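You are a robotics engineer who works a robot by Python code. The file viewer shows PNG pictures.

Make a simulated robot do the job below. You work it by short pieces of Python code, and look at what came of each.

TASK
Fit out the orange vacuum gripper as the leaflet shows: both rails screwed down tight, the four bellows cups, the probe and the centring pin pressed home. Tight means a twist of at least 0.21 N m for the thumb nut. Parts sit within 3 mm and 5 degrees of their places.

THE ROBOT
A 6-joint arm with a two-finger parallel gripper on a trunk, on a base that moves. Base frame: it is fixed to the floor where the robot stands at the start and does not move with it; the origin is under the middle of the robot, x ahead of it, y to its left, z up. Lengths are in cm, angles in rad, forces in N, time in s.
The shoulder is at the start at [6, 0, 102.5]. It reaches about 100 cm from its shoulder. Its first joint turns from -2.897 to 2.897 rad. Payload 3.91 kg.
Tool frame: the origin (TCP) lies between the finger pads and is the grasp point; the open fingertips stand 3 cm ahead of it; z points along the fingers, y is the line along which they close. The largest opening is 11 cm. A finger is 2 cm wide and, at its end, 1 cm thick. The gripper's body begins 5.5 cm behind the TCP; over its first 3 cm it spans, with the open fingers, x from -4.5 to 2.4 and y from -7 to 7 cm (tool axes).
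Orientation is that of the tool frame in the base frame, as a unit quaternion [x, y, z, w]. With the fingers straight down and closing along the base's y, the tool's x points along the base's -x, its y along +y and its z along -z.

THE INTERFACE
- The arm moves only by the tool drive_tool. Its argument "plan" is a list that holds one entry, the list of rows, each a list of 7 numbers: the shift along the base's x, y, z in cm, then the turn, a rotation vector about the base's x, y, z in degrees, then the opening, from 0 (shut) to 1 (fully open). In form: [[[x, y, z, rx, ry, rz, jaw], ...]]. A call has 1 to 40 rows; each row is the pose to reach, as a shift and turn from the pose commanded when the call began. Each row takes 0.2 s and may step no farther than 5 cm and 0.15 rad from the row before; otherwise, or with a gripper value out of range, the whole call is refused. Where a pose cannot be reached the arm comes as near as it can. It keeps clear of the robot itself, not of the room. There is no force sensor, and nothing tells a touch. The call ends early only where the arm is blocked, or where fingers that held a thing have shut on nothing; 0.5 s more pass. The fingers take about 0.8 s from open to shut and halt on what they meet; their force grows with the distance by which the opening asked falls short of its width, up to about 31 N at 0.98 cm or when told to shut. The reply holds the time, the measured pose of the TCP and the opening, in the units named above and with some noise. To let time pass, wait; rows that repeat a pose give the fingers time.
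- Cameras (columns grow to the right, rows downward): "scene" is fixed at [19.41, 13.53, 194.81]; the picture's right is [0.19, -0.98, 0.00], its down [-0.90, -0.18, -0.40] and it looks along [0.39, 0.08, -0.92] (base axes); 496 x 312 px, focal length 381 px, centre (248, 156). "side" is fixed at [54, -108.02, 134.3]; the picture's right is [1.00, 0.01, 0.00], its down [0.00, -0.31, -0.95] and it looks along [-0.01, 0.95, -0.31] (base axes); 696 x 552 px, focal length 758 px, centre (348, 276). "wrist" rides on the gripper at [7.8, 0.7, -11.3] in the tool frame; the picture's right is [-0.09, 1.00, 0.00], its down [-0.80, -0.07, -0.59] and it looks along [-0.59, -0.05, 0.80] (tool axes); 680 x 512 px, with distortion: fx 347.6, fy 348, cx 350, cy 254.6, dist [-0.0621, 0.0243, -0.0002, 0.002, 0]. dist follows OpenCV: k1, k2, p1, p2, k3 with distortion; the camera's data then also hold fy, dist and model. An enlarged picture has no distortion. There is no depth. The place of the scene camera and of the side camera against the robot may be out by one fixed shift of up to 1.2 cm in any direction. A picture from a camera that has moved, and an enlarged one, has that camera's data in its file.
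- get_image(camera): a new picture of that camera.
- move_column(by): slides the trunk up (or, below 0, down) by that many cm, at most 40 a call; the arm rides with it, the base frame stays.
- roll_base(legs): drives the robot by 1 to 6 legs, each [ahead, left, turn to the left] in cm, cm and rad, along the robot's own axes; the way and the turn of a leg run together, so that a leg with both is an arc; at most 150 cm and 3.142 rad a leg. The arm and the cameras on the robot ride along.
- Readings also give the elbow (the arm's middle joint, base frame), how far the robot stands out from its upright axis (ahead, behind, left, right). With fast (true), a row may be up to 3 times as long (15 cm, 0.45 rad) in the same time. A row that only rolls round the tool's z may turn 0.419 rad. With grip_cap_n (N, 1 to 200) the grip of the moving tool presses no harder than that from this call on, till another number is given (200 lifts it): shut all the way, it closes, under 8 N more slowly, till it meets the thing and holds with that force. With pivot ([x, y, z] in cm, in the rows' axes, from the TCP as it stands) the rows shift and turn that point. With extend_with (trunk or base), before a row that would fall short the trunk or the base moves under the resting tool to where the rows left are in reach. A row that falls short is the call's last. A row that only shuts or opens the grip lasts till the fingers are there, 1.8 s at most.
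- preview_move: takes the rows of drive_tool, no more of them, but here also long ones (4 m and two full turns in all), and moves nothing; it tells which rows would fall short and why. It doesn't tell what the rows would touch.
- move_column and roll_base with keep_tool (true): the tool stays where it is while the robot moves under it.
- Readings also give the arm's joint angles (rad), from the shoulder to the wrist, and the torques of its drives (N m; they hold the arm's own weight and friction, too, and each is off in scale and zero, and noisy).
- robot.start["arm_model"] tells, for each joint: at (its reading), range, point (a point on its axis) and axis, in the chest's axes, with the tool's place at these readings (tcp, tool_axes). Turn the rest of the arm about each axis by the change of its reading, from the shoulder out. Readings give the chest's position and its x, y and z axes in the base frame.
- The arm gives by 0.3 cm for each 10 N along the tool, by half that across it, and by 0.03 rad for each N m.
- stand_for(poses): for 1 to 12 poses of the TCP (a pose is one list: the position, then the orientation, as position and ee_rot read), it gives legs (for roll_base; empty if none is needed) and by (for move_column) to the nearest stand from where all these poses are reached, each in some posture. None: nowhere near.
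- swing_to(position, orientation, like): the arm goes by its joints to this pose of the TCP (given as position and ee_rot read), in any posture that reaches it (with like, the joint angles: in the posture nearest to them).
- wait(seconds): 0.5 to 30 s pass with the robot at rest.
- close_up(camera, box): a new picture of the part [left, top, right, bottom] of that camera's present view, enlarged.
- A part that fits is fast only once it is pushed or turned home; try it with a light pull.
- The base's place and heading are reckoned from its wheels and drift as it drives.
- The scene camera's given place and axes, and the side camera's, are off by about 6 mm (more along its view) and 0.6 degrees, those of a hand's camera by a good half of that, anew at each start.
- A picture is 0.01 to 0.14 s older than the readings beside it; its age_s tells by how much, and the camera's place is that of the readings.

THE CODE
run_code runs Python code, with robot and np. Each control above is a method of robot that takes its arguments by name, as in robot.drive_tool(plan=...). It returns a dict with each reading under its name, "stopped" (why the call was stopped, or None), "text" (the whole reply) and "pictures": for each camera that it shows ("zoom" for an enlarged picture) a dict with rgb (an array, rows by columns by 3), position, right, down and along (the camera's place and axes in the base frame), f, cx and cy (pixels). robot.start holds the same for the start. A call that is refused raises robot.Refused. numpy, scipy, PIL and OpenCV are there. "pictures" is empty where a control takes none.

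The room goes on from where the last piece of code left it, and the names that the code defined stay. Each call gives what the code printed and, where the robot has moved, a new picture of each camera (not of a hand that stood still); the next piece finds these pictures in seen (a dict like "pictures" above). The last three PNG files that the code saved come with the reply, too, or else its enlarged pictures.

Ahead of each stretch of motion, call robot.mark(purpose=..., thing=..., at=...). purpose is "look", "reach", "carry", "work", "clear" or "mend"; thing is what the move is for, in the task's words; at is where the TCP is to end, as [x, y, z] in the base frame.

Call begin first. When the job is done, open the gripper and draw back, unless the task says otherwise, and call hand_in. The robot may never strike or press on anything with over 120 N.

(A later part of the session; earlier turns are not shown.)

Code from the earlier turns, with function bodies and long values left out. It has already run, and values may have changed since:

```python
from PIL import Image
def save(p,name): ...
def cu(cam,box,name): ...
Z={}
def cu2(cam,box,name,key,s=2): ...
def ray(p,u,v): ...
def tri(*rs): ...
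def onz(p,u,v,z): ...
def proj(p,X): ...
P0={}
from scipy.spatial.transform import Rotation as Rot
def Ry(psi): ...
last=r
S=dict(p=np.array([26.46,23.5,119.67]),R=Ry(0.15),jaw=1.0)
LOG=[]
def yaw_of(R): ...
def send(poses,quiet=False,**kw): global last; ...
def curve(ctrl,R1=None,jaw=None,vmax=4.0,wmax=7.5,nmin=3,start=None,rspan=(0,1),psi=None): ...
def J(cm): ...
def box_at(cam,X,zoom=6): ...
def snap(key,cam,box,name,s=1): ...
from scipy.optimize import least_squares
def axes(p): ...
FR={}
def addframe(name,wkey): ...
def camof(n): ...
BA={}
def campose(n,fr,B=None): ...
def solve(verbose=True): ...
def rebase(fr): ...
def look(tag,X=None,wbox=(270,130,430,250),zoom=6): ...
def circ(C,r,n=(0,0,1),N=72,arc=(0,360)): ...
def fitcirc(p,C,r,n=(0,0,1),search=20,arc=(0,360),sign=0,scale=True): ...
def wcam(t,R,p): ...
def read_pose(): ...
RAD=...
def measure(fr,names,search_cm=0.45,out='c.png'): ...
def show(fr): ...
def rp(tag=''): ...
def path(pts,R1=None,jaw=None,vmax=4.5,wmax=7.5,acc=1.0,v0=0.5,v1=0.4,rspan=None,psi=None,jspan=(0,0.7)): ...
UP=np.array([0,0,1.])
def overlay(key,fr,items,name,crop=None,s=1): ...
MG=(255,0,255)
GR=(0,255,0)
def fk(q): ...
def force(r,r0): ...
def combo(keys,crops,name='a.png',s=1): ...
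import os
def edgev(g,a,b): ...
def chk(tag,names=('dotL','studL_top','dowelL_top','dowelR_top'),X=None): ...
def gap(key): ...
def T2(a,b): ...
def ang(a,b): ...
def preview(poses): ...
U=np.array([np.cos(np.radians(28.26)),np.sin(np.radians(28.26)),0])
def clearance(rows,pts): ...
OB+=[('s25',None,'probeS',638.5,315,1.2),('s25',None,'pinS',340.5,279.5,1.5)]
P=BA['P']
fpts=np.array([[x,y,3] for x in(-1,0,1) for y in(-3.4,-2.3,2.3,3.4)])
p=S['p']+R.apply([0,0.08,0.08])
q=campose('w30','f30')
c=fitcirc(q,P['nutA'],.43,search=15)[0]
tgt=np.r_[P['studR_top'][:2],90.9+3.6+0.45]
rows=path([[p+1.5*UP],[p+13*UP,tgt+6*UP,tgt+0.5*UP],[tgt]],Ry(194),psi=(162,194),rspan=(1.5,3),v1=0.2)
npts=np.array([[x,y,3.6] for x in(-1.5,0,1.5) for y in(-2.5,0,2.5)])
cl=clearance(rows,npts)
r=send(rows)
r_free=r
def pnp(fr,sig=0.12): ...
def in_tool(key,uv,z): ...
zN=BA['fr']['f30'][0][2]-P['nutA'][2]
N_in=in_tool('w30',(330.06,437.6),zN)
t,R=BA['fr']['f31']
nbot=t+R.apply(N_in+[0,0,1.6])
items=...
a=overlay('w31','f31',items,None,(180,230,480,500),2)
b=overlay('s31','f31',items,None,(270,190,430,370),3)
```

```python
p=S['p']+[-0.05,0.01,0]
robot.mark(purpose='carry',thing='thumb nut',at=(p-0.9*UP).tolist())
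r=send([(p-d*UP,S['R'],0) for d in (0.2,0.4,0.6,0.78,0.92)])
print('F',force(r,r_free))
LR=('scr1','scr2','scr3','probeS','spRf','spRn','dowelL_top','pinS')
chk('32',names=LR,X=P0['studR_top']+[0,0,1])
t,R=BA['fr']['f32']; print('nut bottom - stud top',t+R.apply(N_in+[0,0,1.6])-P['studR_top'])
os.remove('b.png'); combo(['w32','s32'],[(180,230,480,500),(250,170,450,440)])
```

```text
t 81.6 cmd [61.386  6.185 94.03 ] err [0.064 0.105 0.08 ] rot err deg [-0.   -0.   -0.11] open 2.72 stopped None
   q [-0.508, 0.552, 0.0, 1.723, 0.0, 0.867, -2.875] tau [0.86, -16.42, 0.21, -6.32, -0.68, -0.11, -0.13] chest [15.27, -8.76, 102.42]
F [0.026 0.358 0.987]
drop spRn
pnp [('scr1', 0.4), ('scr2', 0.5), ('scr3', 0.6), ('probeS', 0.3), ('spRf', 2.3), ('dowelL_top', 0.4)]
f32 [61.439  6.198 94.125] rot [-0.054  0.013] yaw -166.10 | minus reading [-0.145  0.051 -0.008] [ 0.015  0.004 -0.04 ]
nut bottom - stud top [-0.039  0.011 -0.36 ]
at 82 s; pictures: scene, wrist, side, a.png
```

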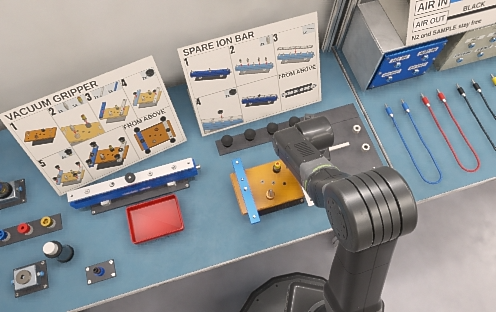

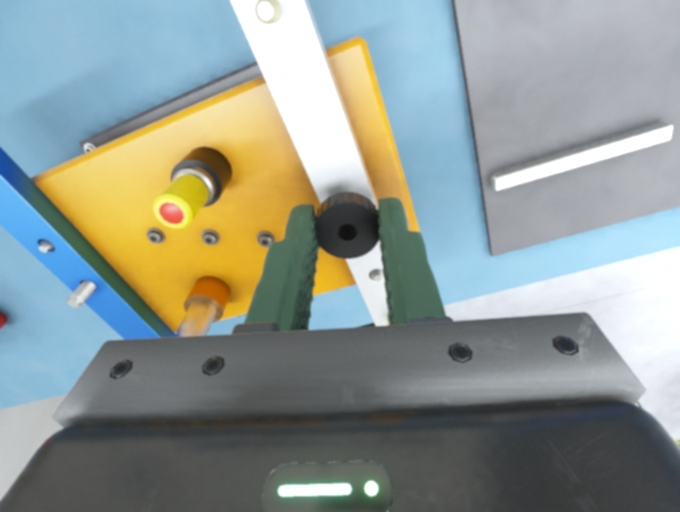

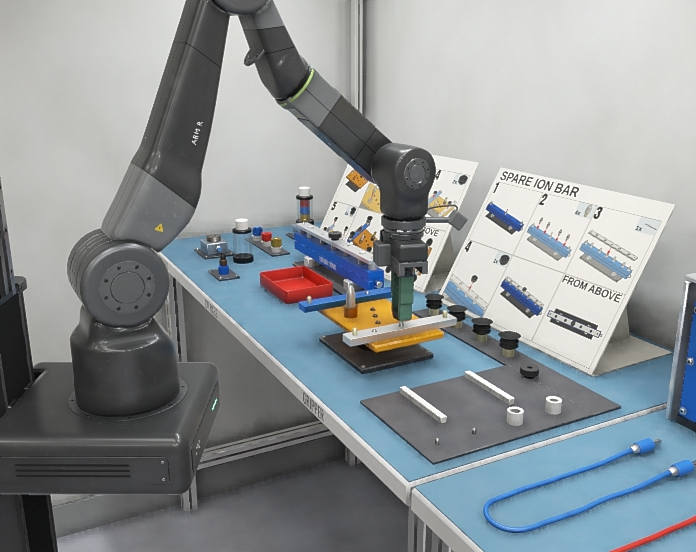

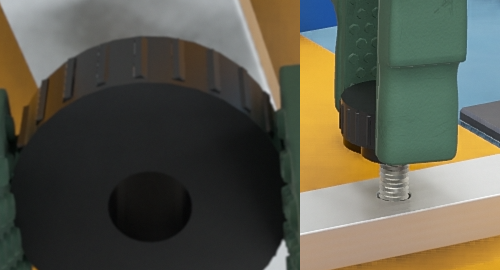

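```python
r_free=r
robot.mark(purpose='carry',thing='thumb nut',at=(S['p']-0.5*UP).tolist())
for i in range(4):
    p=S['p']+[0.012,0,0]
    r=send([(p-d*UP,S['R'],0) for d in (0.17,0.32)],quiet=True)
    F=force(r,r_free); print(S['p'],r['position'],'F',F)
    if F[2]>3.5: break
chk('33',names=LR,X=P0['studR_top']+[0,0,1])
t,R=BA['fr']['f33']; print('nut bottom - stud top',t+R.apply(N_in+[0,0,1.6])-P['studR_top'])
os.remove('b.png'); combo(['w33','s33'],[(180,230,480,500),(250,170,450,440)])
```

```text
[61.398  6.185 93.71 ] [61.56, 6.3, 93.77] F [ 0.544 -0.184 -1.323]
[61.41   6.185 93.39 ] [61.54, 6.21, 93.48] F [ 1.112 -2.016  1.817]
[61.422  6.185 93.07 ] [61.53, 6.2, 93.48] F [ 0.377 -1.989  9.747]
pnp [('scr1', 0.6), ('scr2', 0.5), ('scr3', 0.3), ('probeS', 0.4), ('spRf', 3.6), ('dowelL_top', 0.6)]
f33 [61.437  6.177 93.424] rot [0.015 0.057] yaw -166.02 | minus reading [-0.069  0.048 -0.044] [ 0.007 -0.003 -0.063]
nut bottom - stud top [-0.044 -0.006 -1.061]
at 84 s; pictures: scene, wrist, side, a.png
```

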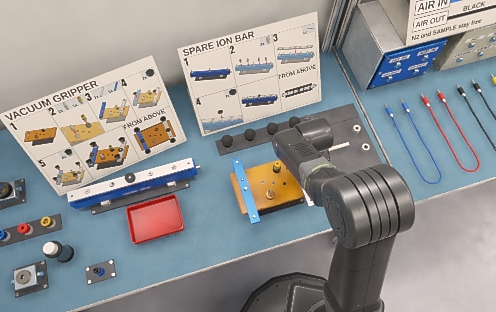

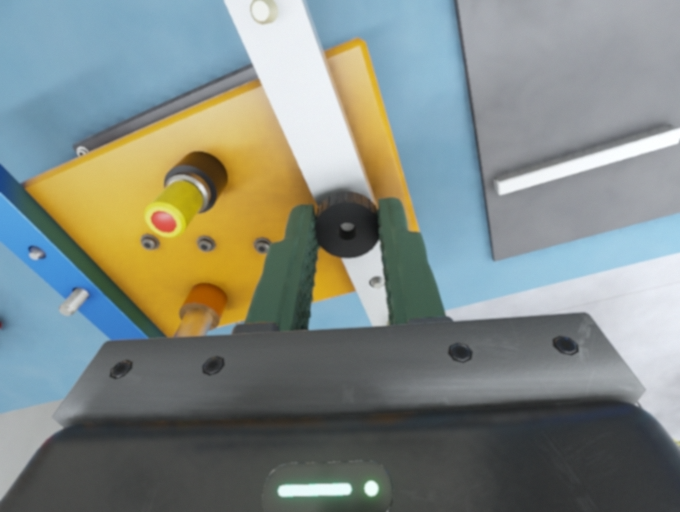

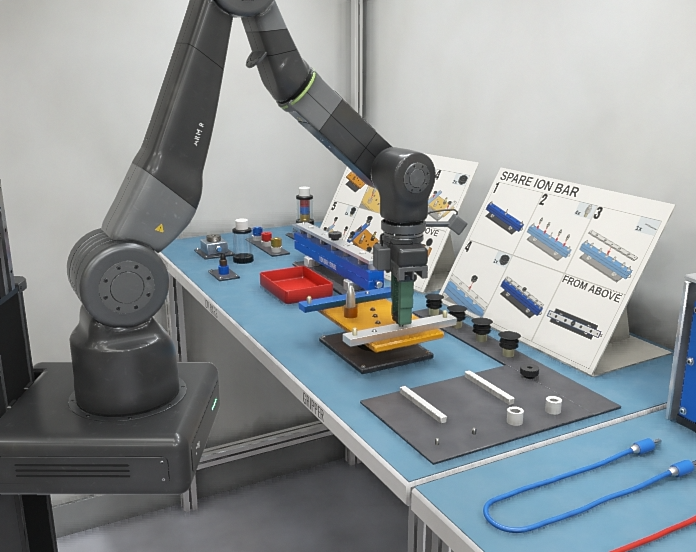

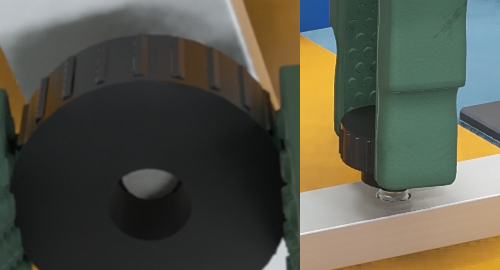

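```python
S['psi']=194.0
def roll(dpsi,jaw=None,wmax=23.0,pre=[],post=[],quiet=False,**kw):
    """pure roll about the vertical tool axis; pre/post: rows of (dz, jaw) before and after"""
    global last
    jaw=S['jaw'] if jaw is None else jaw
    n=1
    while True:
        w=np.minimum(np.minimum(np.arange(n)+0.8,np.arange(n)[::-1]+0.6)/2.0,1); st=w/w.sum()*dpsi
        if np.abs(st).max()<=wmax: break
        n+=1
    dz=pre[-1][0] if pre else 0.0
    rows=[[0,0,z,0,0,0,j] for z,j in pre]+[[0,0,dz,0,0,float(a),jaw] for a in np.cumsum(st)]+[[0,0,z,0,0,float(dpsi),j] for z,j in post]
    r=robot.drive_tool(plan=[[[float(x) for x in row] for row in rows]],**kw); last=r
    S['psi']+=dpsi; S['R']=Rot.from_euler('z',dpsi,degrees=True)*S['R']; S['p']=S['p']+rows[-1][2]*UP; S['jaw']=rows[-1][6]
    LOG.append(dict(cp=S['p'].copy(),cR=S['R'],jaw=S['jaw'],r={k:v for k,v in r.items() if k!='pictures'}))
    e=(Rot.from_quat(r['ee_rot'])*S['R'].inv()).as_rotvec(degrees=True)
    print('t',r['time_s'],'psi %.1f'%S['psi'],'pos',r['position'],'rot err',e.round(2),'open',r['opening'],'q7',r['joint angles'][6],'tau7',r['joint torques'][6],'F',force(r,r_free).round(1),'stopped',r['stopped'])
    if r['stopped']: print(r['text'])
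    return r
robot.mark(purpose='work',thing='thumb nut',at=[61.43,6.18,92.95])
r=roll(-166)
chk('34',names=('scr1','scr2','scr3','probeS','dowelR_top','dowelL_top'),X=P0['studR_top']+[0,0,1])
t,R=BA['fr']['f34']; print('nut bottom - stud top',t+R.apply(N_in+[0,0,1.6])-P['studR_top'])
os.remove('b.png'); combo(['w34','s34'],[(180,230,480,500),(250,170,450,440)])
```

```text
t 85.9 psi 28.0 pos [61.66, 6.33, 93.31] rot err [0.   0.   0.13] open 2.72 q7 0.019 tau7 -0.03 F [ 1.2 -1.8  5.2] stopped None
pnp [('scr1', 0.5), ('scr2', 0.4), ('scr3', 0.1), ('probeS', 0.2), ('dowelR_top', 0.8)]
f34 [61.425  6.17  93.384] rot [-0.016 -0.109] yaw 28.21 | minus reading [-0.083 -0.052  0.011] [-0.007  0.002  0.031]
nut bottom - stud top [ 0.033  0.013 -1.101]
at 86 s; pictures: scene, wrist, side, a.png
```

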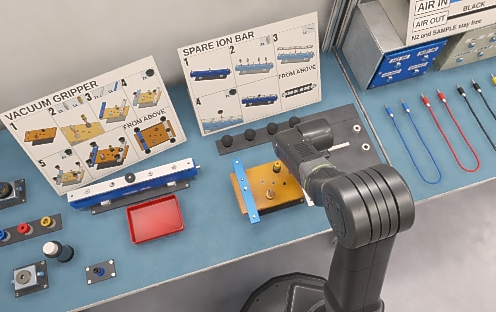

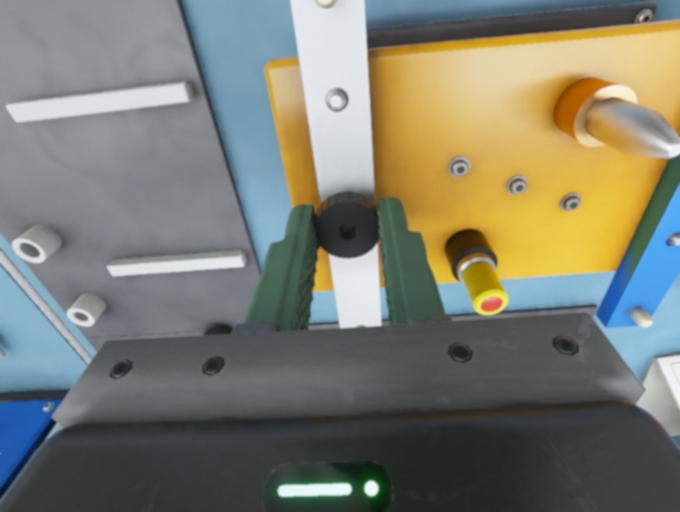

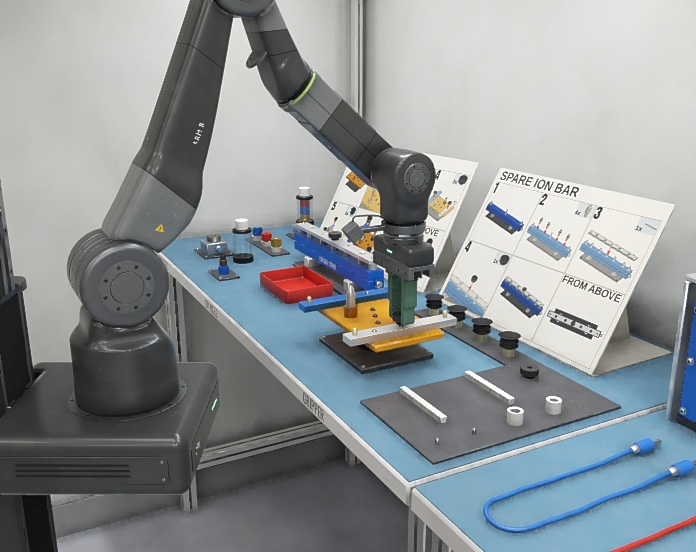

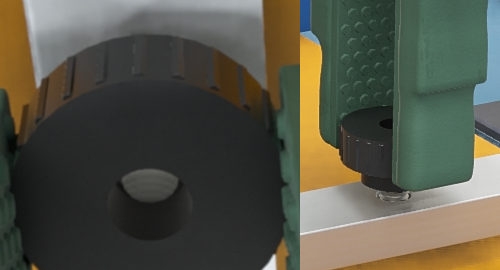

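```python
r=roll(-167)
chk('35',names=('scr1','scr2','scr3','probeS','dowelR_top','dowelL_top','spRf'),X=P0['studR_top']+[0,0,1])
t,R=BA['fr']['f35']; print('nut bottom - stud top',t+R.apply(N_in+[0,0,1.6])-P['studR_top'])
os.remove('b.png'); combo(['s33','s34','s35'],[(280,265,380,385)]*3,s=4)
```

```text
t 88.0 psi -139.0 pos [61.62, 6.26, 93.4] rot err [-0.19  0.17  0.22] open 2.72 q7 2.932 tau7 -0.06 F [-3.2 -2.2  4.9] stopped None
drop dowelR_top
pnp [('scr1', 0.4), ('scr2', 0.3), ('scr3', 0.2), ('probeS', 0.8)]
f35 [61.449  6.181 93.317] rot [-0.084  0.225] yaw -138.78 | minus reading [-0.069 -0.054  0.004] [ 0.002 -0.013 -0.001]
nut bottom - stud top [-0.034 -0.026 -1.168]
at 88 s; pictures: scene, wrist, side, a.png
```

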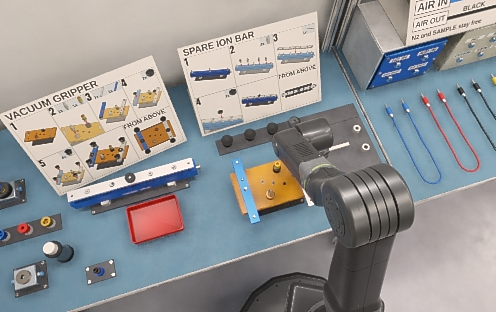

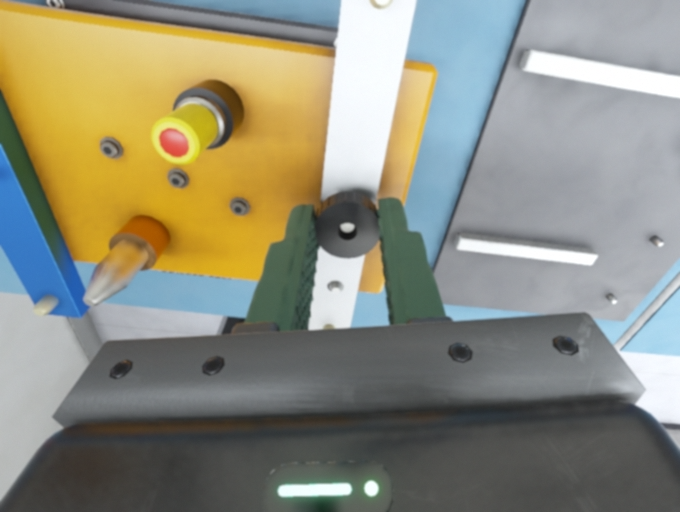

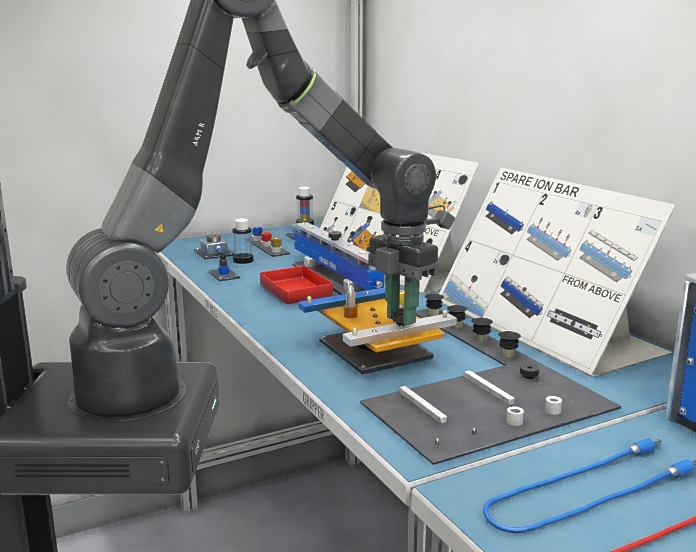

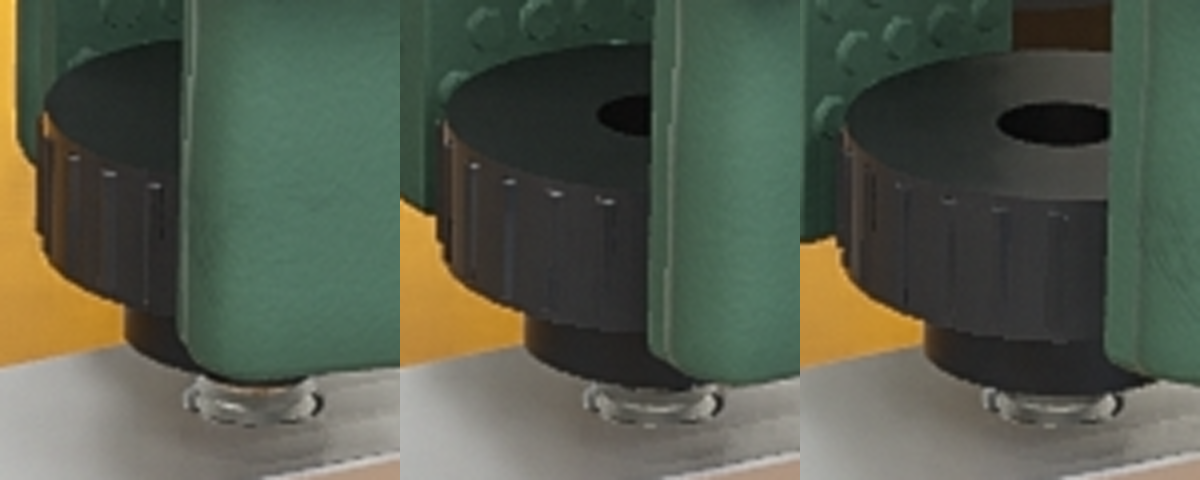

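```python
HELIX=[True]
def roll(dpsi,jaw=None,wmax=23.0,pre=[],post=[],dz=0.0,**kw):
    global last
    jaw=S['jaw'] if jaw is None else jaw
    n=1
    while True:
        w=np.minimum(np.minimum(np.arange(n)+0.9,np.arange(n)[::-1]+0.7)/1.8,1); st=w/w.sum()*dpsi
        if np.abs(st).max()<=wmax: break
        n+=1
    def mk(hel):
        rows=[[0,0,0,0,0,0,j] for j in pre]
        if dz and not hel: rows.append([0,0,dz,0,0,0,jaw])
        rows+=[[0,0,dz*a/dpsi if hel else dz,0,0,a,jaw] for a in np.cumsum(st)]+[[0,0,dz,0,0,dpsi,j] for j in post]
        return [[float(x) for x in row] for row in rows]
    rows=mk(HELIX[0])
    try: r=robot.drive_tool(plan=[rows],**kw)
    except robot.Refused as ex:
        print('refused:',ex); HELIX[0]=False; rows=mk(False); r=robot.drive_tool(plan=[rows],**kw)
    last=r
    S['psi']+=dpsi; S['R']=Rot.from_euler('z',dpsi,degrees=True)*S['R']; S['p']=S['p']+rows[-1][2]*UP; S['jaw']=rows[-1][6]
    LOG.append(dict(cp=S['p'].copy(),cR=S['R'],jaw=S['jaw'],r={k:v for k,v in r.items() if k!='pictures'}))
    e=(Rot.from_quat(r['ee_rot'])*S['R'].inv()).as_rotvec(degrees=True)
    print('t',r['time_s'],'psi %.1f'%S['psi'],'cmdz %.2f'%S['p'][2],'pos',r['position'],'rot err',e.round(2),'open',r['opening'],'q7',r['joint angles'][6],'tau7',r['joint torques'][6],'F',force(r,r_free).round(1),'stopped',r['stopped'])
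    if r['stopped']: print(r['text']); raise RuntimeError('stopped')
    return r
robot.mark(purpose='work',thing='thumb nut',at=[61.43,6.18,92.9])
keys=['s35']
for i in range(2):
    roll(333,J(4.0),pre=[J(4.0)],post=[0],dz=0.1 if i==0 else 0)
    roll(-333,0,dz=-0.116)
    k='s36_%d'%i; snap(k,'side',box_at('side',P0['studR_top']+[0,0,1],6),'a.png'); keys.append(k)
combo(keys,[(280,265,380,385)]*3,s=4)
```

```text
t 92.7 psi 194.0 cmdz 93.17 pos [61.53, 6.24, 93.07] rot err [-0.23 -0.03 -0.11] open 2.74 q7 -2.869 tau7 -0.05 F [ 1.2 -0.9 -1.6] stopped None
t 96.3 psi -139.0 cmdz 93.05 pos [61.53, 6.24, 92.95] rot err [-0.07 -0.15  0.11] open 2.74 q7 2.937 tau7 -0.04 F [ 1.4 -1.7 -2.6] stopped None
t 101.0 psi 194.0 cmdz 93.05 pos [61.52, 6.34, 93.31] rot err [-0.01  0.11  0.25] open 2.72 q7 -2.88 tau7 -0.05 F [ 1.1 -0.5  0.1] stopped None
t 104.6 psi -139.0 cmdz 92.94 pos [61.6, 6.18, 93.17] rot err [-0.19  0.17 -0.04] open 2.73 q7 2.937 tau7 -0.07 F [-1.  -2.2  0. ] stopped None
at 105 s; pictures: scene, wrist, side, a.png
```

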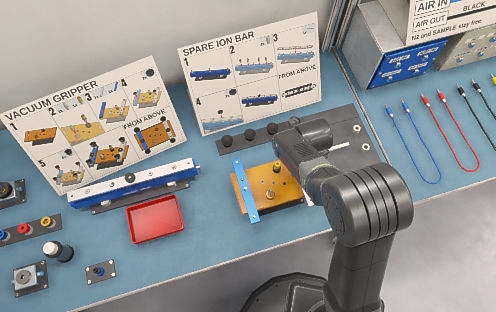

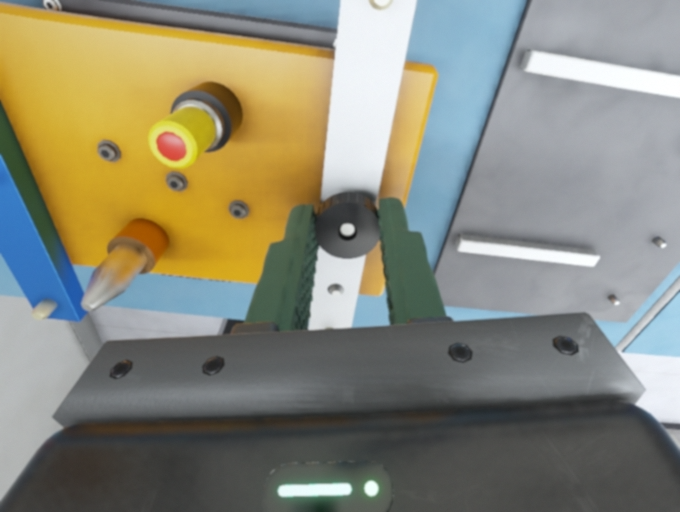

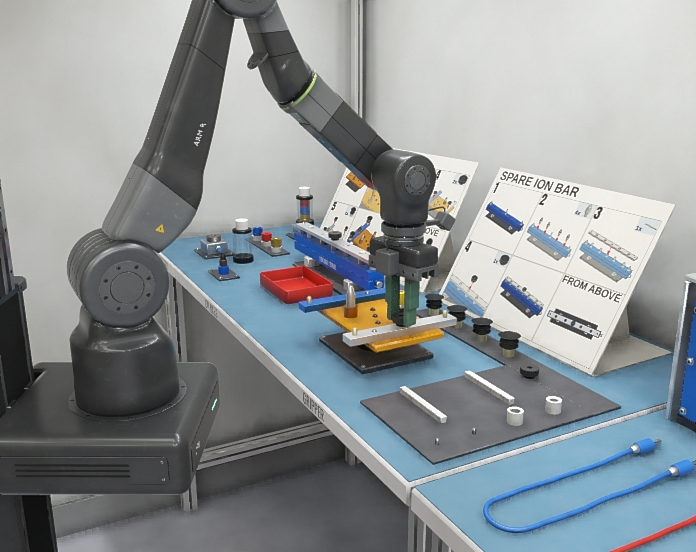

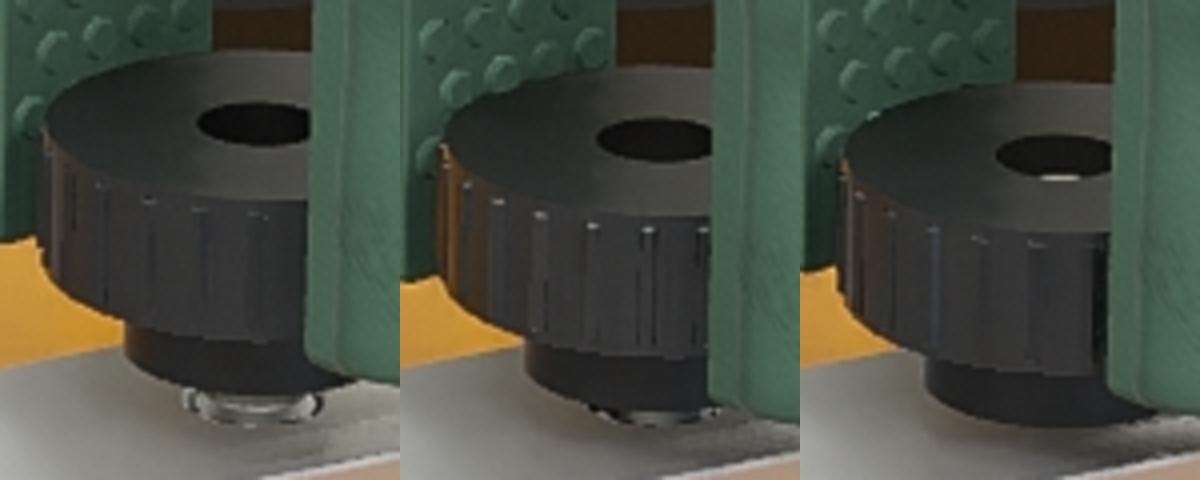

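```python
roll(333,J(4.0),pre=[J(4.0)],post=[0])
r=roll(-253,0,dz=-0.088)
while r['joint torques'][6]<0.06 and S['psi']>-138:
    r=roll(-40,0,dz=-0.014)
k='s37'; snap(k,'side',box_at('side',P0['studR_top']+[0,0,1],6),'a.png'); keys.append(k)
combo(keys[-2:],[(280,275,380,395)]*2,s=4)
```

```text
t 109.3 psi 194.0 cmdz 92.94 pos [61.64, 6.22, 92.89] rot err [0.07 0.36 0.14] open 2.76 q7 -2.882 tau7 -0.02 F [-1.1 -1.9  0.2] stopped None
t 112.3 psi -59.0 cmdz 92.85 pos [61.46, 6.25, 92.79] rot err [0.   0.   0.08] open 2.75 q7 1.543 tau7 -0.09 F [ 1.8 -1.7 -3.1] stopped None
t 113.1 psi -99.0 cmdz 92.84 pos [61.47, 6.25, 92.78] rot err [-0.09 -0.07 -0.08] open 2.75 q7 2.243 tau7 -0.07 F [ 4.1 -1.9 -2.5] stopped None
t 113.9 psi -139.0 cmdz 92.82 pos [61.49, 6.24, 92.76] rot err [-0.04  0.11 -0.04] open 2.75 q7 2.937 tau7 -0.01 F [ 3.5 -0.7 -4.9] stopped None
at 114 s; pictures: scene, wrist, side, a.png
```

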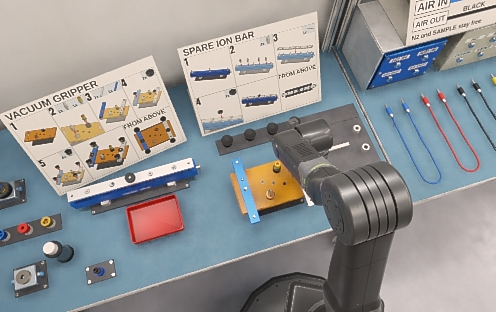

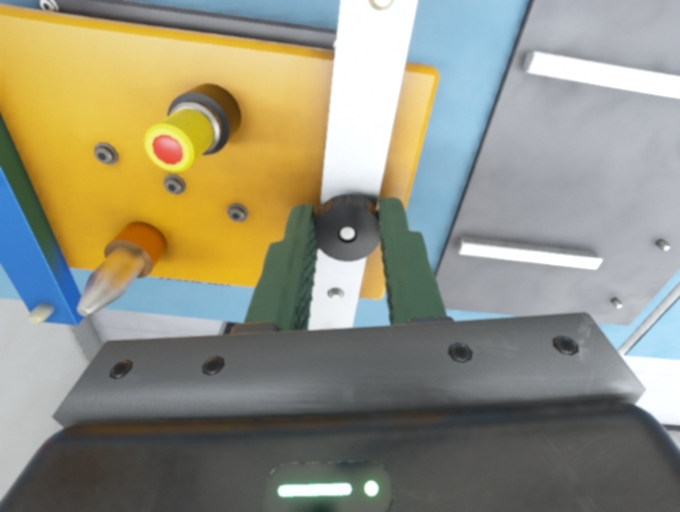

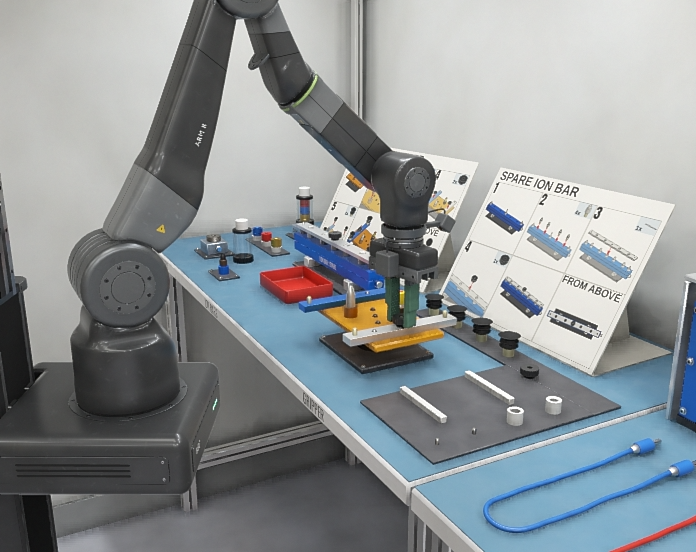

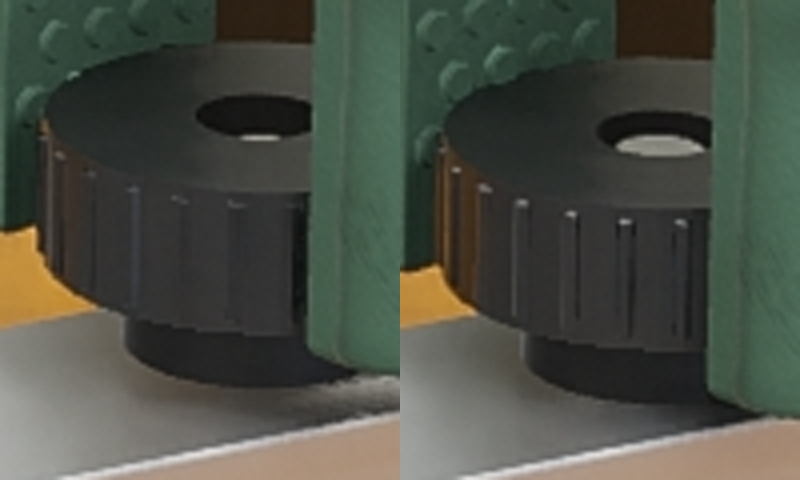

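```python
roll(333,J(4.0),pre=[J(4.0)],post=[0],dz=0.05)
snap('wn0','wrist',[300,180,396,276],'b.png'); wk=['wn0']
r=roll(-60,0,dz=-0.02)
while r['joint torques'][6]<0.05 and S['psi']>-100:
    snap('wn%d'%len(wk),'wrist',[300,180,396,276],'b.png'); wk.append('wn%d'%len(wk))
    r=roll(-30,0,dz=-0.01)
snap('wn%d'%len(wk),'wrist',[300,180,396,276],'b.png'); wk.append('wn%d'%len(wk))
k='s38'; snap(k,'side',box_at('side',P0['studR_top']+[0,0,1],6),'a.png'); keys.append(k)
combo(keys[-2:],[(280,275,400,395)]*2,s=4)
```

```text
t 118.6 psi 194.0 cmdz 92.87 pos [61.49, 6.2, 92.91] rot err [-0.14  0.21  0.14] open 2.77 q7 -2.876 tau7 -0.05 F [ 1.  -1.  -1.1] stopped None
t 119.8 psi 134.0 cmdz 92.85 pos [61.5, 6.24, 92.89] rot err [-0.   -0.   -0.26] open 2.77 q7 -1.826 tau7 -0.05 F [0.6 1.  1.3] stopped None
t 120.5 psi 104.0 cmdz 92.84 pos [61.52, 6.25, 92.88] rot err [ 0.09 -0.07 -0.19] open 2.77 q7 -1.304 tau7 -0.07 F [1.2 2.  0.2] stopped None
t 121.4 psi 74.0 cmdz 92.83 pos [61.52, 6.15, 92.86] rot err [-0.07  0.09 -0.1 ] open 2.73 q7 -0.78 tau7 -0.02 F [-1.1 -1.5  0.2] stopped None
t 122.2 psi 44.0 cmdz 92.82 pos [61.58, 6.32, 92.97] rot err [-0.11 -0.04  0.41] open 2.75 q7 -0.264 tau7 0.29 F [ 1.4  1.3 -0. ] stopped None
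at 122 s; pictures: scene, wrist, side, b.png, a.png
```

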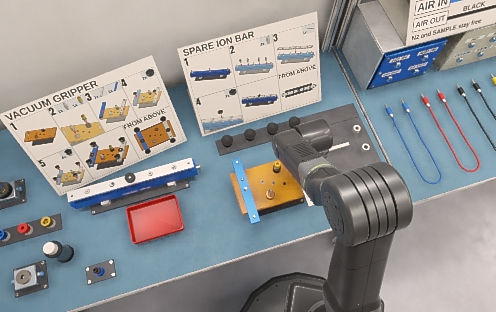

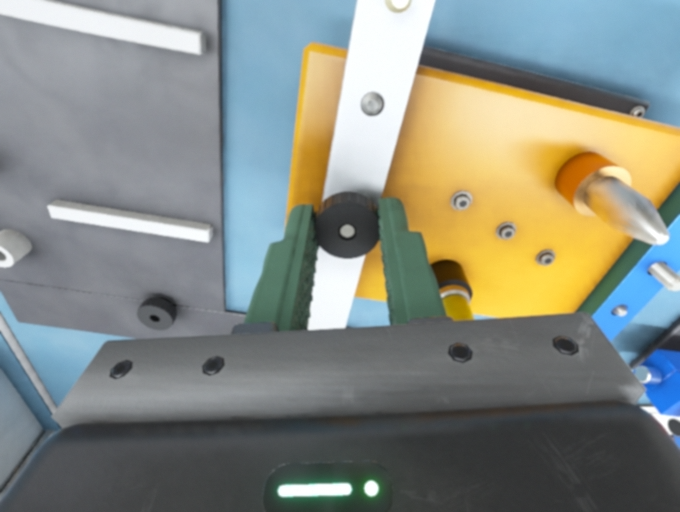

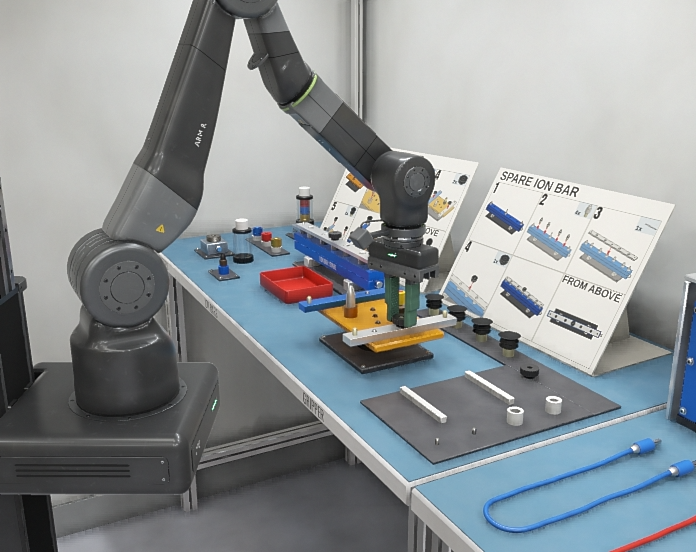

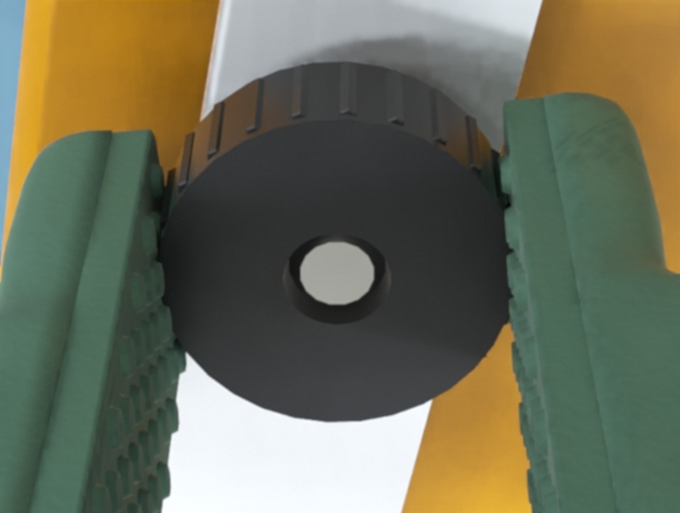

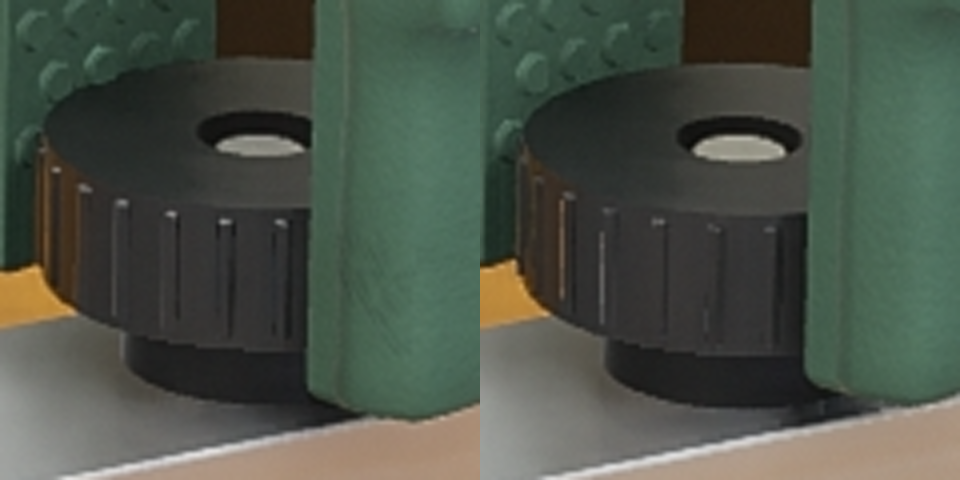

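```python
print(wk)
ims=[np.clip(255*(Z[k]['rgb'][40:220,140:540]/255)**0.6,0,255).astype(np.uint8) for k in wk[-4:]]
Image.fromarray(np.vstack(ims)).save('a.png')
print([ (l['r']['joint torques'][6]) for l in LOG[-22:]])
```

```text
['wn0', 'wn1', 'wn2', 'wn3', 'wn4']
[-0.05, -0.08, -0.12, -0.13, -0.08, -0.12, -0.11, -0.03, -0.06, -0.05, -0.04, -0.05, -0.07, -0.02, -0.09, -0.07, -0.01, -0.05, -0.05, -0.07, -0.02, 0.29]
at 122 s; pictures: a.png
```

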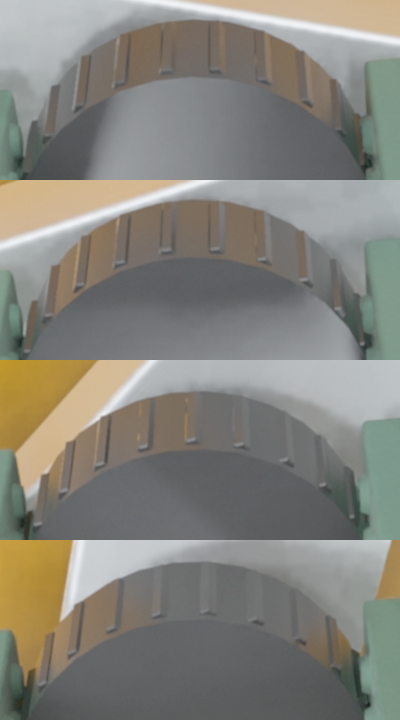

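```python
p=S['p'].copy()
robot.mark(purpose='clear',thing='thumb nut',at=(p+2*UP).tolist())
r=send([(p,S['R'],J(4.6))],quiet=True); print(r['joint torques'])
for k,a,b in [('hold1',(416.5,143),(527,247)),]:
    P0[k]=T2(('hold_sc',*a),('hold_sd',*b))[0]; BA['P'][k]=P0[k].copy(); RAD[k]=1.1; print(P0[k],P['pin'])
tgt=np.r_[P['nutB'][:2],86.1]
rows=path([[p+1.8*UP],[p+7*UP,tgt+11*UP,tgt+1.8*UP],[tgt]],Ry(130),J(4.8),psi=(44,130),rspan=(1.0,2.0),wmax=8.3,v1=0.25)
cl=clearance(rows,fpts); print(len(rows),cl)
robot.mark(purpose='reach',thing='thumb nut',at=tgt.tolist())
r=send(rows)
chk('39',names=('nutB','hold1'),X=P0['nutB']+[0,0,1])
t,R=BA['fr']['f39']; print('nut in tool',R.inv().apply(P['nutB']-t))
```

```text
[0.18, -16.89, 0.1, -6.27, -0.69, 0.02, -0.04]
[82.557 -9.729 84.268] [82.547 -9.706 87.976]
15 [0.7, 2.2, 3.0, 3.4, 3.7, 3.8, 4.5, 5.8, 6.7, 5.9, 5.2, 4.9, 4.9, 4.9, 4.9]
t 126.3 cmd [81.621  1.86  86.1  ] err [ 0.159  0.21  -0.15 ] rot err deg [-0.   -0.   -0.05] open 4.86 stopped None
   q [-0.281, 0.993, 0.0, 1.143, 0.0, 1.002, -1.984] tau [0.32, -26.0, 0.12, -7.24, -0.8, -0.1, -0.03] chest [15.28, -8.89, 102.5]
pnp [('nutB', 0.0)]
f39 [81.782  1.964 86.119] rot [0.05  0.028] yaw 129.90 | minus reading [0.019 0.054 0.021] [ 0. -0. -0.]
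nut in tool [-0.022  0.19   2.051]
at 126 s; pictures: scene, wrist, side, a.png, b.png
```

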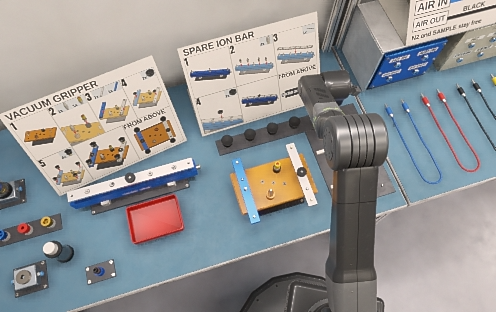

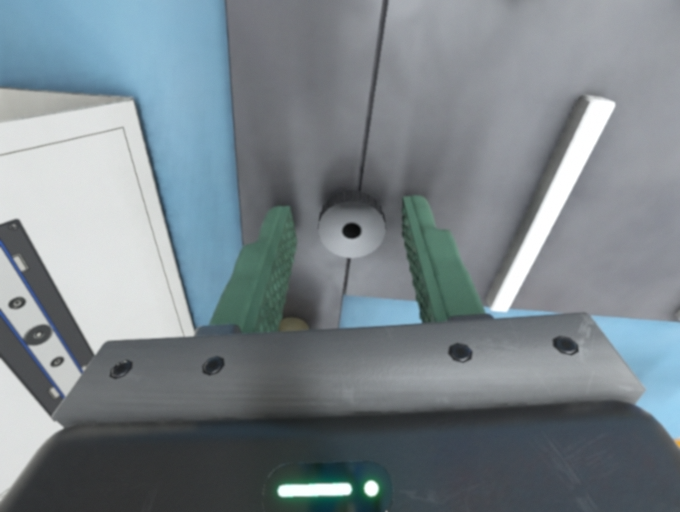

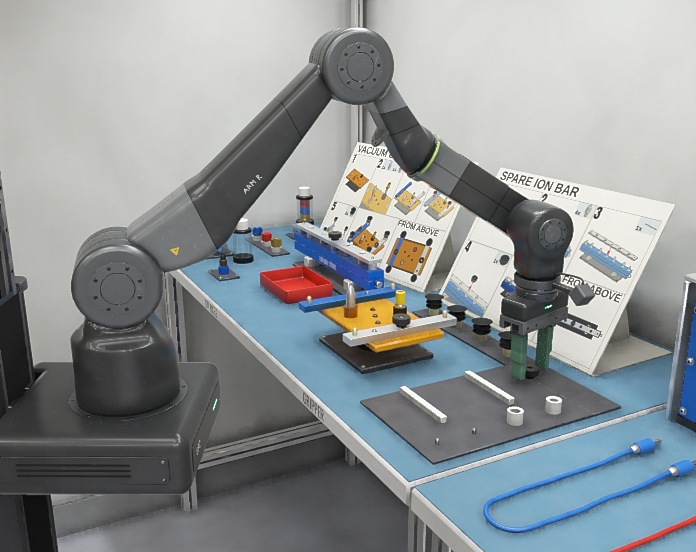

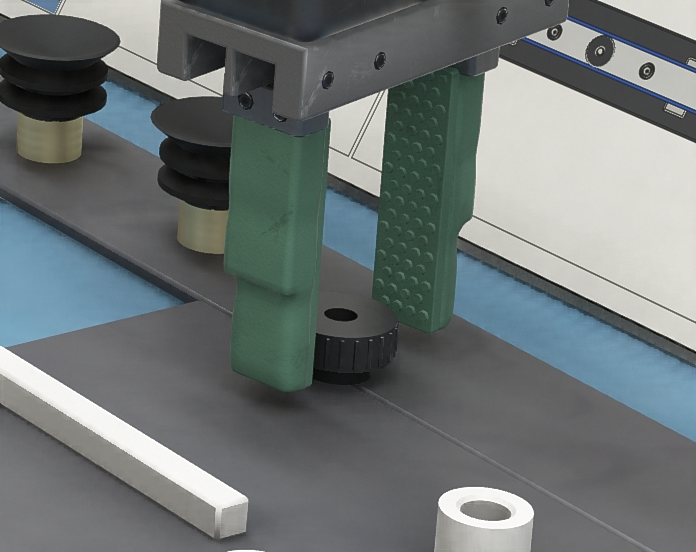

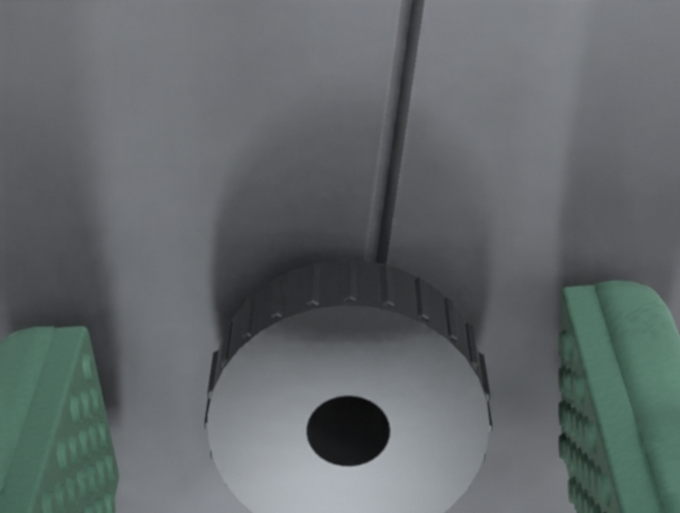

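```python
p=S['p']+R.apply([0,0.07,0.03])
robot.mark(purpose='reach',thing='thumb nut',at=p.tolist())
r=send([(p,S['R'],J(3.8)),(p,S['R'],0.0)])
assert 2.6<r['opening']<3.1
look('40',X=P0['nutB']+[0,0,1])
tgt=np.r_[P['studL_top'][:2],90.9+3.6+0.4]
rows=path([[p+1.5*UP],[p+18*UP,tgt+10*UP,tgt+0.8*UP],[tgt]],Ry(216),psi=(130,216),rspan=(1.5,3),v1=0.15)
cl=clearance(rows,npts); print(len(rows),cl); assert min(cl[:-3])>1.5
robot.mark(purpose='carry',thing='thumb nut',at=[float(tgt[0]),float(tgt[1]),93.4])
r=send(rows); r_free=r
LL=('scr1','scr2','scr3','probeS','pinS','dowelL_top')
chk('41',names=LL,X=P0['studL_top']+[0,0,1])
def nut_in(key,z0=2.0):
    q=wcam(np.zeros(3),Rot.identity(),Z[key])
    c,s,e,_=fitcirc(q,[0,0,z0],.43,search=15); X=onz(q,*c,z0); c2,s2,e2,_=fitcirc(q,X,1.45,search=3)
    return X,s*.43,s2*1.45,e2
for k in ['w30','w31','w40','w41']: print(k,nut_in(k))
N_in=nut_in('w41')[0]
t,R=BA['fr']['f41']; nbot=t+R.apply(N_in+[0,0,1.6]); print('nut bottom - stud top',nbot-P['studL_top'],'actual-cmd',t-S['p'])
items=[(t+R.apply(N_in),1.45,GR),(t+R.apply(N_in+[0,0,1.0]),1.45,GR),(nbot,.88,GR),(P['studL_top'],.3,MG),(P['studL_top']-1.56*UP,.4,MG)]
a=overlay('w41','f41',items,None,(180,230,480,500),2); b=overlay('s41','f41',items,None,(270,190,430,370),3)
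os.remove('b.png'); Image.fromarray(np.hstack([a,np.clip(255*(b/255)**0.6,0,255).astype(np.uint8)])).save('a.png')
```

```text
t 127.5 cmd [81.567  1.815 86.07 ] err [ 0.053  0.175 -0.08 ] rot err deg [-0.1   0.05 -0.05] open 2.77 stopped None
   q [-0.281, 0.991, 0.0, 1.145, 0.0, 1.004, -1.984] tau [0.45, -26.81, 0.15, -7.83, -0.79, 0.04, -0.11] chest [15.28, -8.88, 102.5]
cam-derived tcp [81.777  1.756 86.046] diff [ 0.21  -0.06  -0.024] rot [ 0.067  0.103 -0.004]
18 [4.7, 4.6, 4.3, 5.3, 7.2, 6.1, 5.8, 6.5, 5.9, 5.1, 5.0, 4.7, 4.2, 3.1, 2.9, 1.8, 0.8, 0.4]
t 131.5 cmd [53.379 21.153 94.9  ] err [-0.009  0.097 -0.03 ] rot err deg [-0.18  0.18  0.11] open 2.77 stopped None
   q [-0.895, 0.555, 0.0, 1.684, 0.002, 0.904, -2.873] tau [0.34, -17.46, 0.22, -6.98, -0.76, 0.04, -0.04] chest [15.31, -8.78, 102.47]
pnp [('scr1', 0.5), ('scr2', 0.4), ('scr3', 0.6), ('probeS', 0.6), ('pinS', 0.2), ('dowelL_top', 0.8)]
f41 [53.319 21.218 94.836] rot [-0.203  0.247] yaw -144.03 | minus reading [-0.15   0.041 -0.109] [ 0.015 -0.002  0.01 ]
w30 (array([-0.043, -0.001,  2.   ]), np.float64(0.4312585266821403), np.float64(1.450911243604185), 0.8683994136136619)
w31 (array([-0.041, -0.001,  2.   ]), np.float64(0.4331639077940681), np.float64(1.4480877863985113), 0.604445136077009)
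w40 (array([-0.057,  0.   ,  2.   ]), np.float64(0.42870716117946606), np.float64(1.4566092085370197), 0.6121122469920962)
w41 (array([-0.055,  0.001,  2.   ]), np.float64(0.4325502454432333), np.float64(1.453658948536785), 0.9827949926634093)
nut bottom - stud top [-0.12   0.02   0.351] actual-cmd [-0.06   0.065 -0.064]
at 131 s; pictures: scene, wrist, side, a.png
```

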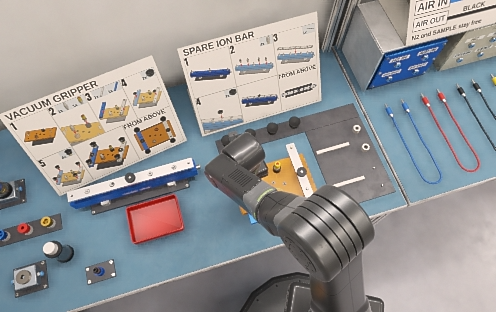

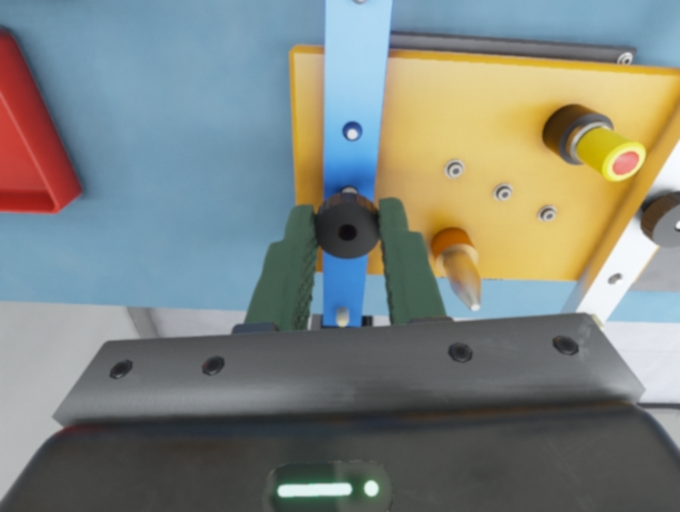

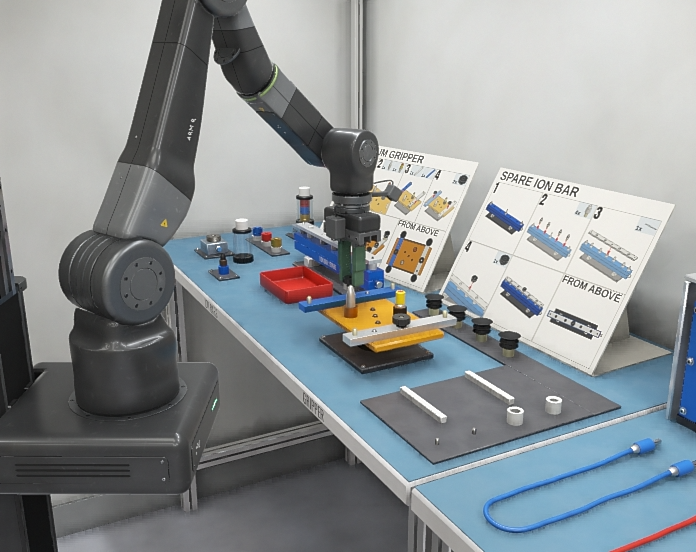

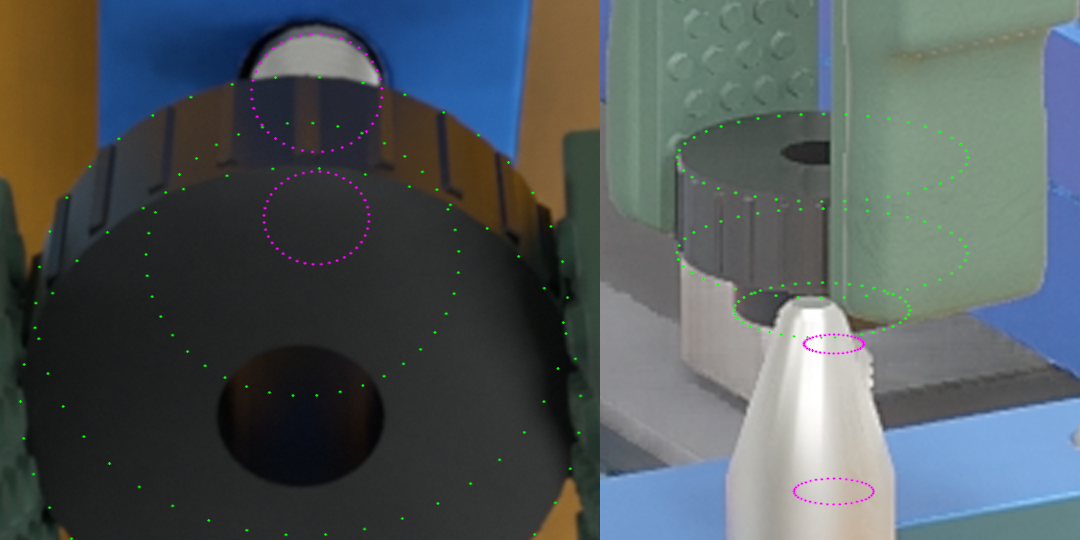

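```python
p=S['p']+[0.08,0.015,0]
robot.mark(purpose='carry',thing='thumb nut',at=[float(p[0]),float(p[1]),93.4])
r=send([(p-d*UP,S['R'],0) for d in (0.12,0.3,0.5,0.7)])
F=force(r,r_free); print('F',F)
if F[2]<4:
    c=P['studL_top'][:2]+[0.02,0]
    r=send([(np.r_[p[:2]+(c-p[:2])*f,z],S['R'],0) for f,z in ((.2,93.9),(.5,93.6),(.8,93.35),(1,93.2))])
    print('F',force(r,r_free))
    bx=box_at('side',P0['studL_top']+[0,0,1],6); snap('s42','side',bx,'a.png')
    S['psi']=216.0
    robot.mark(purpose='work',thing='thumb nut',at=[float(c[0]),float(c[1]),92.9])
    roll(-333,0,dz=-0.09)
chk('43',names=LL,X=P0['studL_top']+[0,0,1])
t,R=BA['fr']['f43']; print('nut bottom - stud top',t+R.apply(N_in+[0,0,1.6])-P['studL_top'])
os.remove('b.png'); combo([k for k in ['s42','s43'] if k in Z],[(280,265,400,385)]*2,s=4)
```

```text
t 132.6 cmd [53.459 21.168 94.2  ] err [-0.079  0.102 -0.06 ] rot err deg [-0.25  0.04  0.11] open 2.77 stopped None
   q [-0.895, 0.571, 0.0, 1.688, 0.0, 0.887, -2.871] tau [0.39, -17.07, 0.13, -6.57, -0.54, -0.18, -0.14] chest [15.31, -8.79, 102.47]
F [ 0.057 -0.687  1.875]
t 133.5 cmd [53.399 21.153 93.2  ] err [0.031 0.097 0.29 ] rot err deg [-0.36  0.    0.11] open 2.76 stopped None
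   q [-0.897, 0.585, 0.0, 1.693, -0.002, 0.867, -2.869] tau [-0.45, -13.98, 0.26, -5.36, 0.12, -0.55, -0.13] chest [15.07, -8.85, 102.55]
F [ 0.658 -3.119  9.641]
t 137.1 psi -117.0 cmdz 93.11 pos [53.52, 21.18, 93.31] rot err [-0.22  0.14  0.34] open 2.76 q7 2.936 tau7 -0.07 F [-0.8 -3.1  2.1] stopped None
pnp [('scr1', 0.5), ('scr2', 0.5), ('scr3', 0.5), ('probeS', 0.5), ('dowelL_top', 0.7)]
f43 [53.388 21.196 93.288] rot [-0.21   0.165] yaw -116.77 | minus reading [-0.048 -0.003 -0.08 ] [ 0.012 -0.003  0.003]
nut bottom - stud top [-0.025 -0.019 -1.196]
at 137 s; pictures: scene, wrist, side, a.png
```

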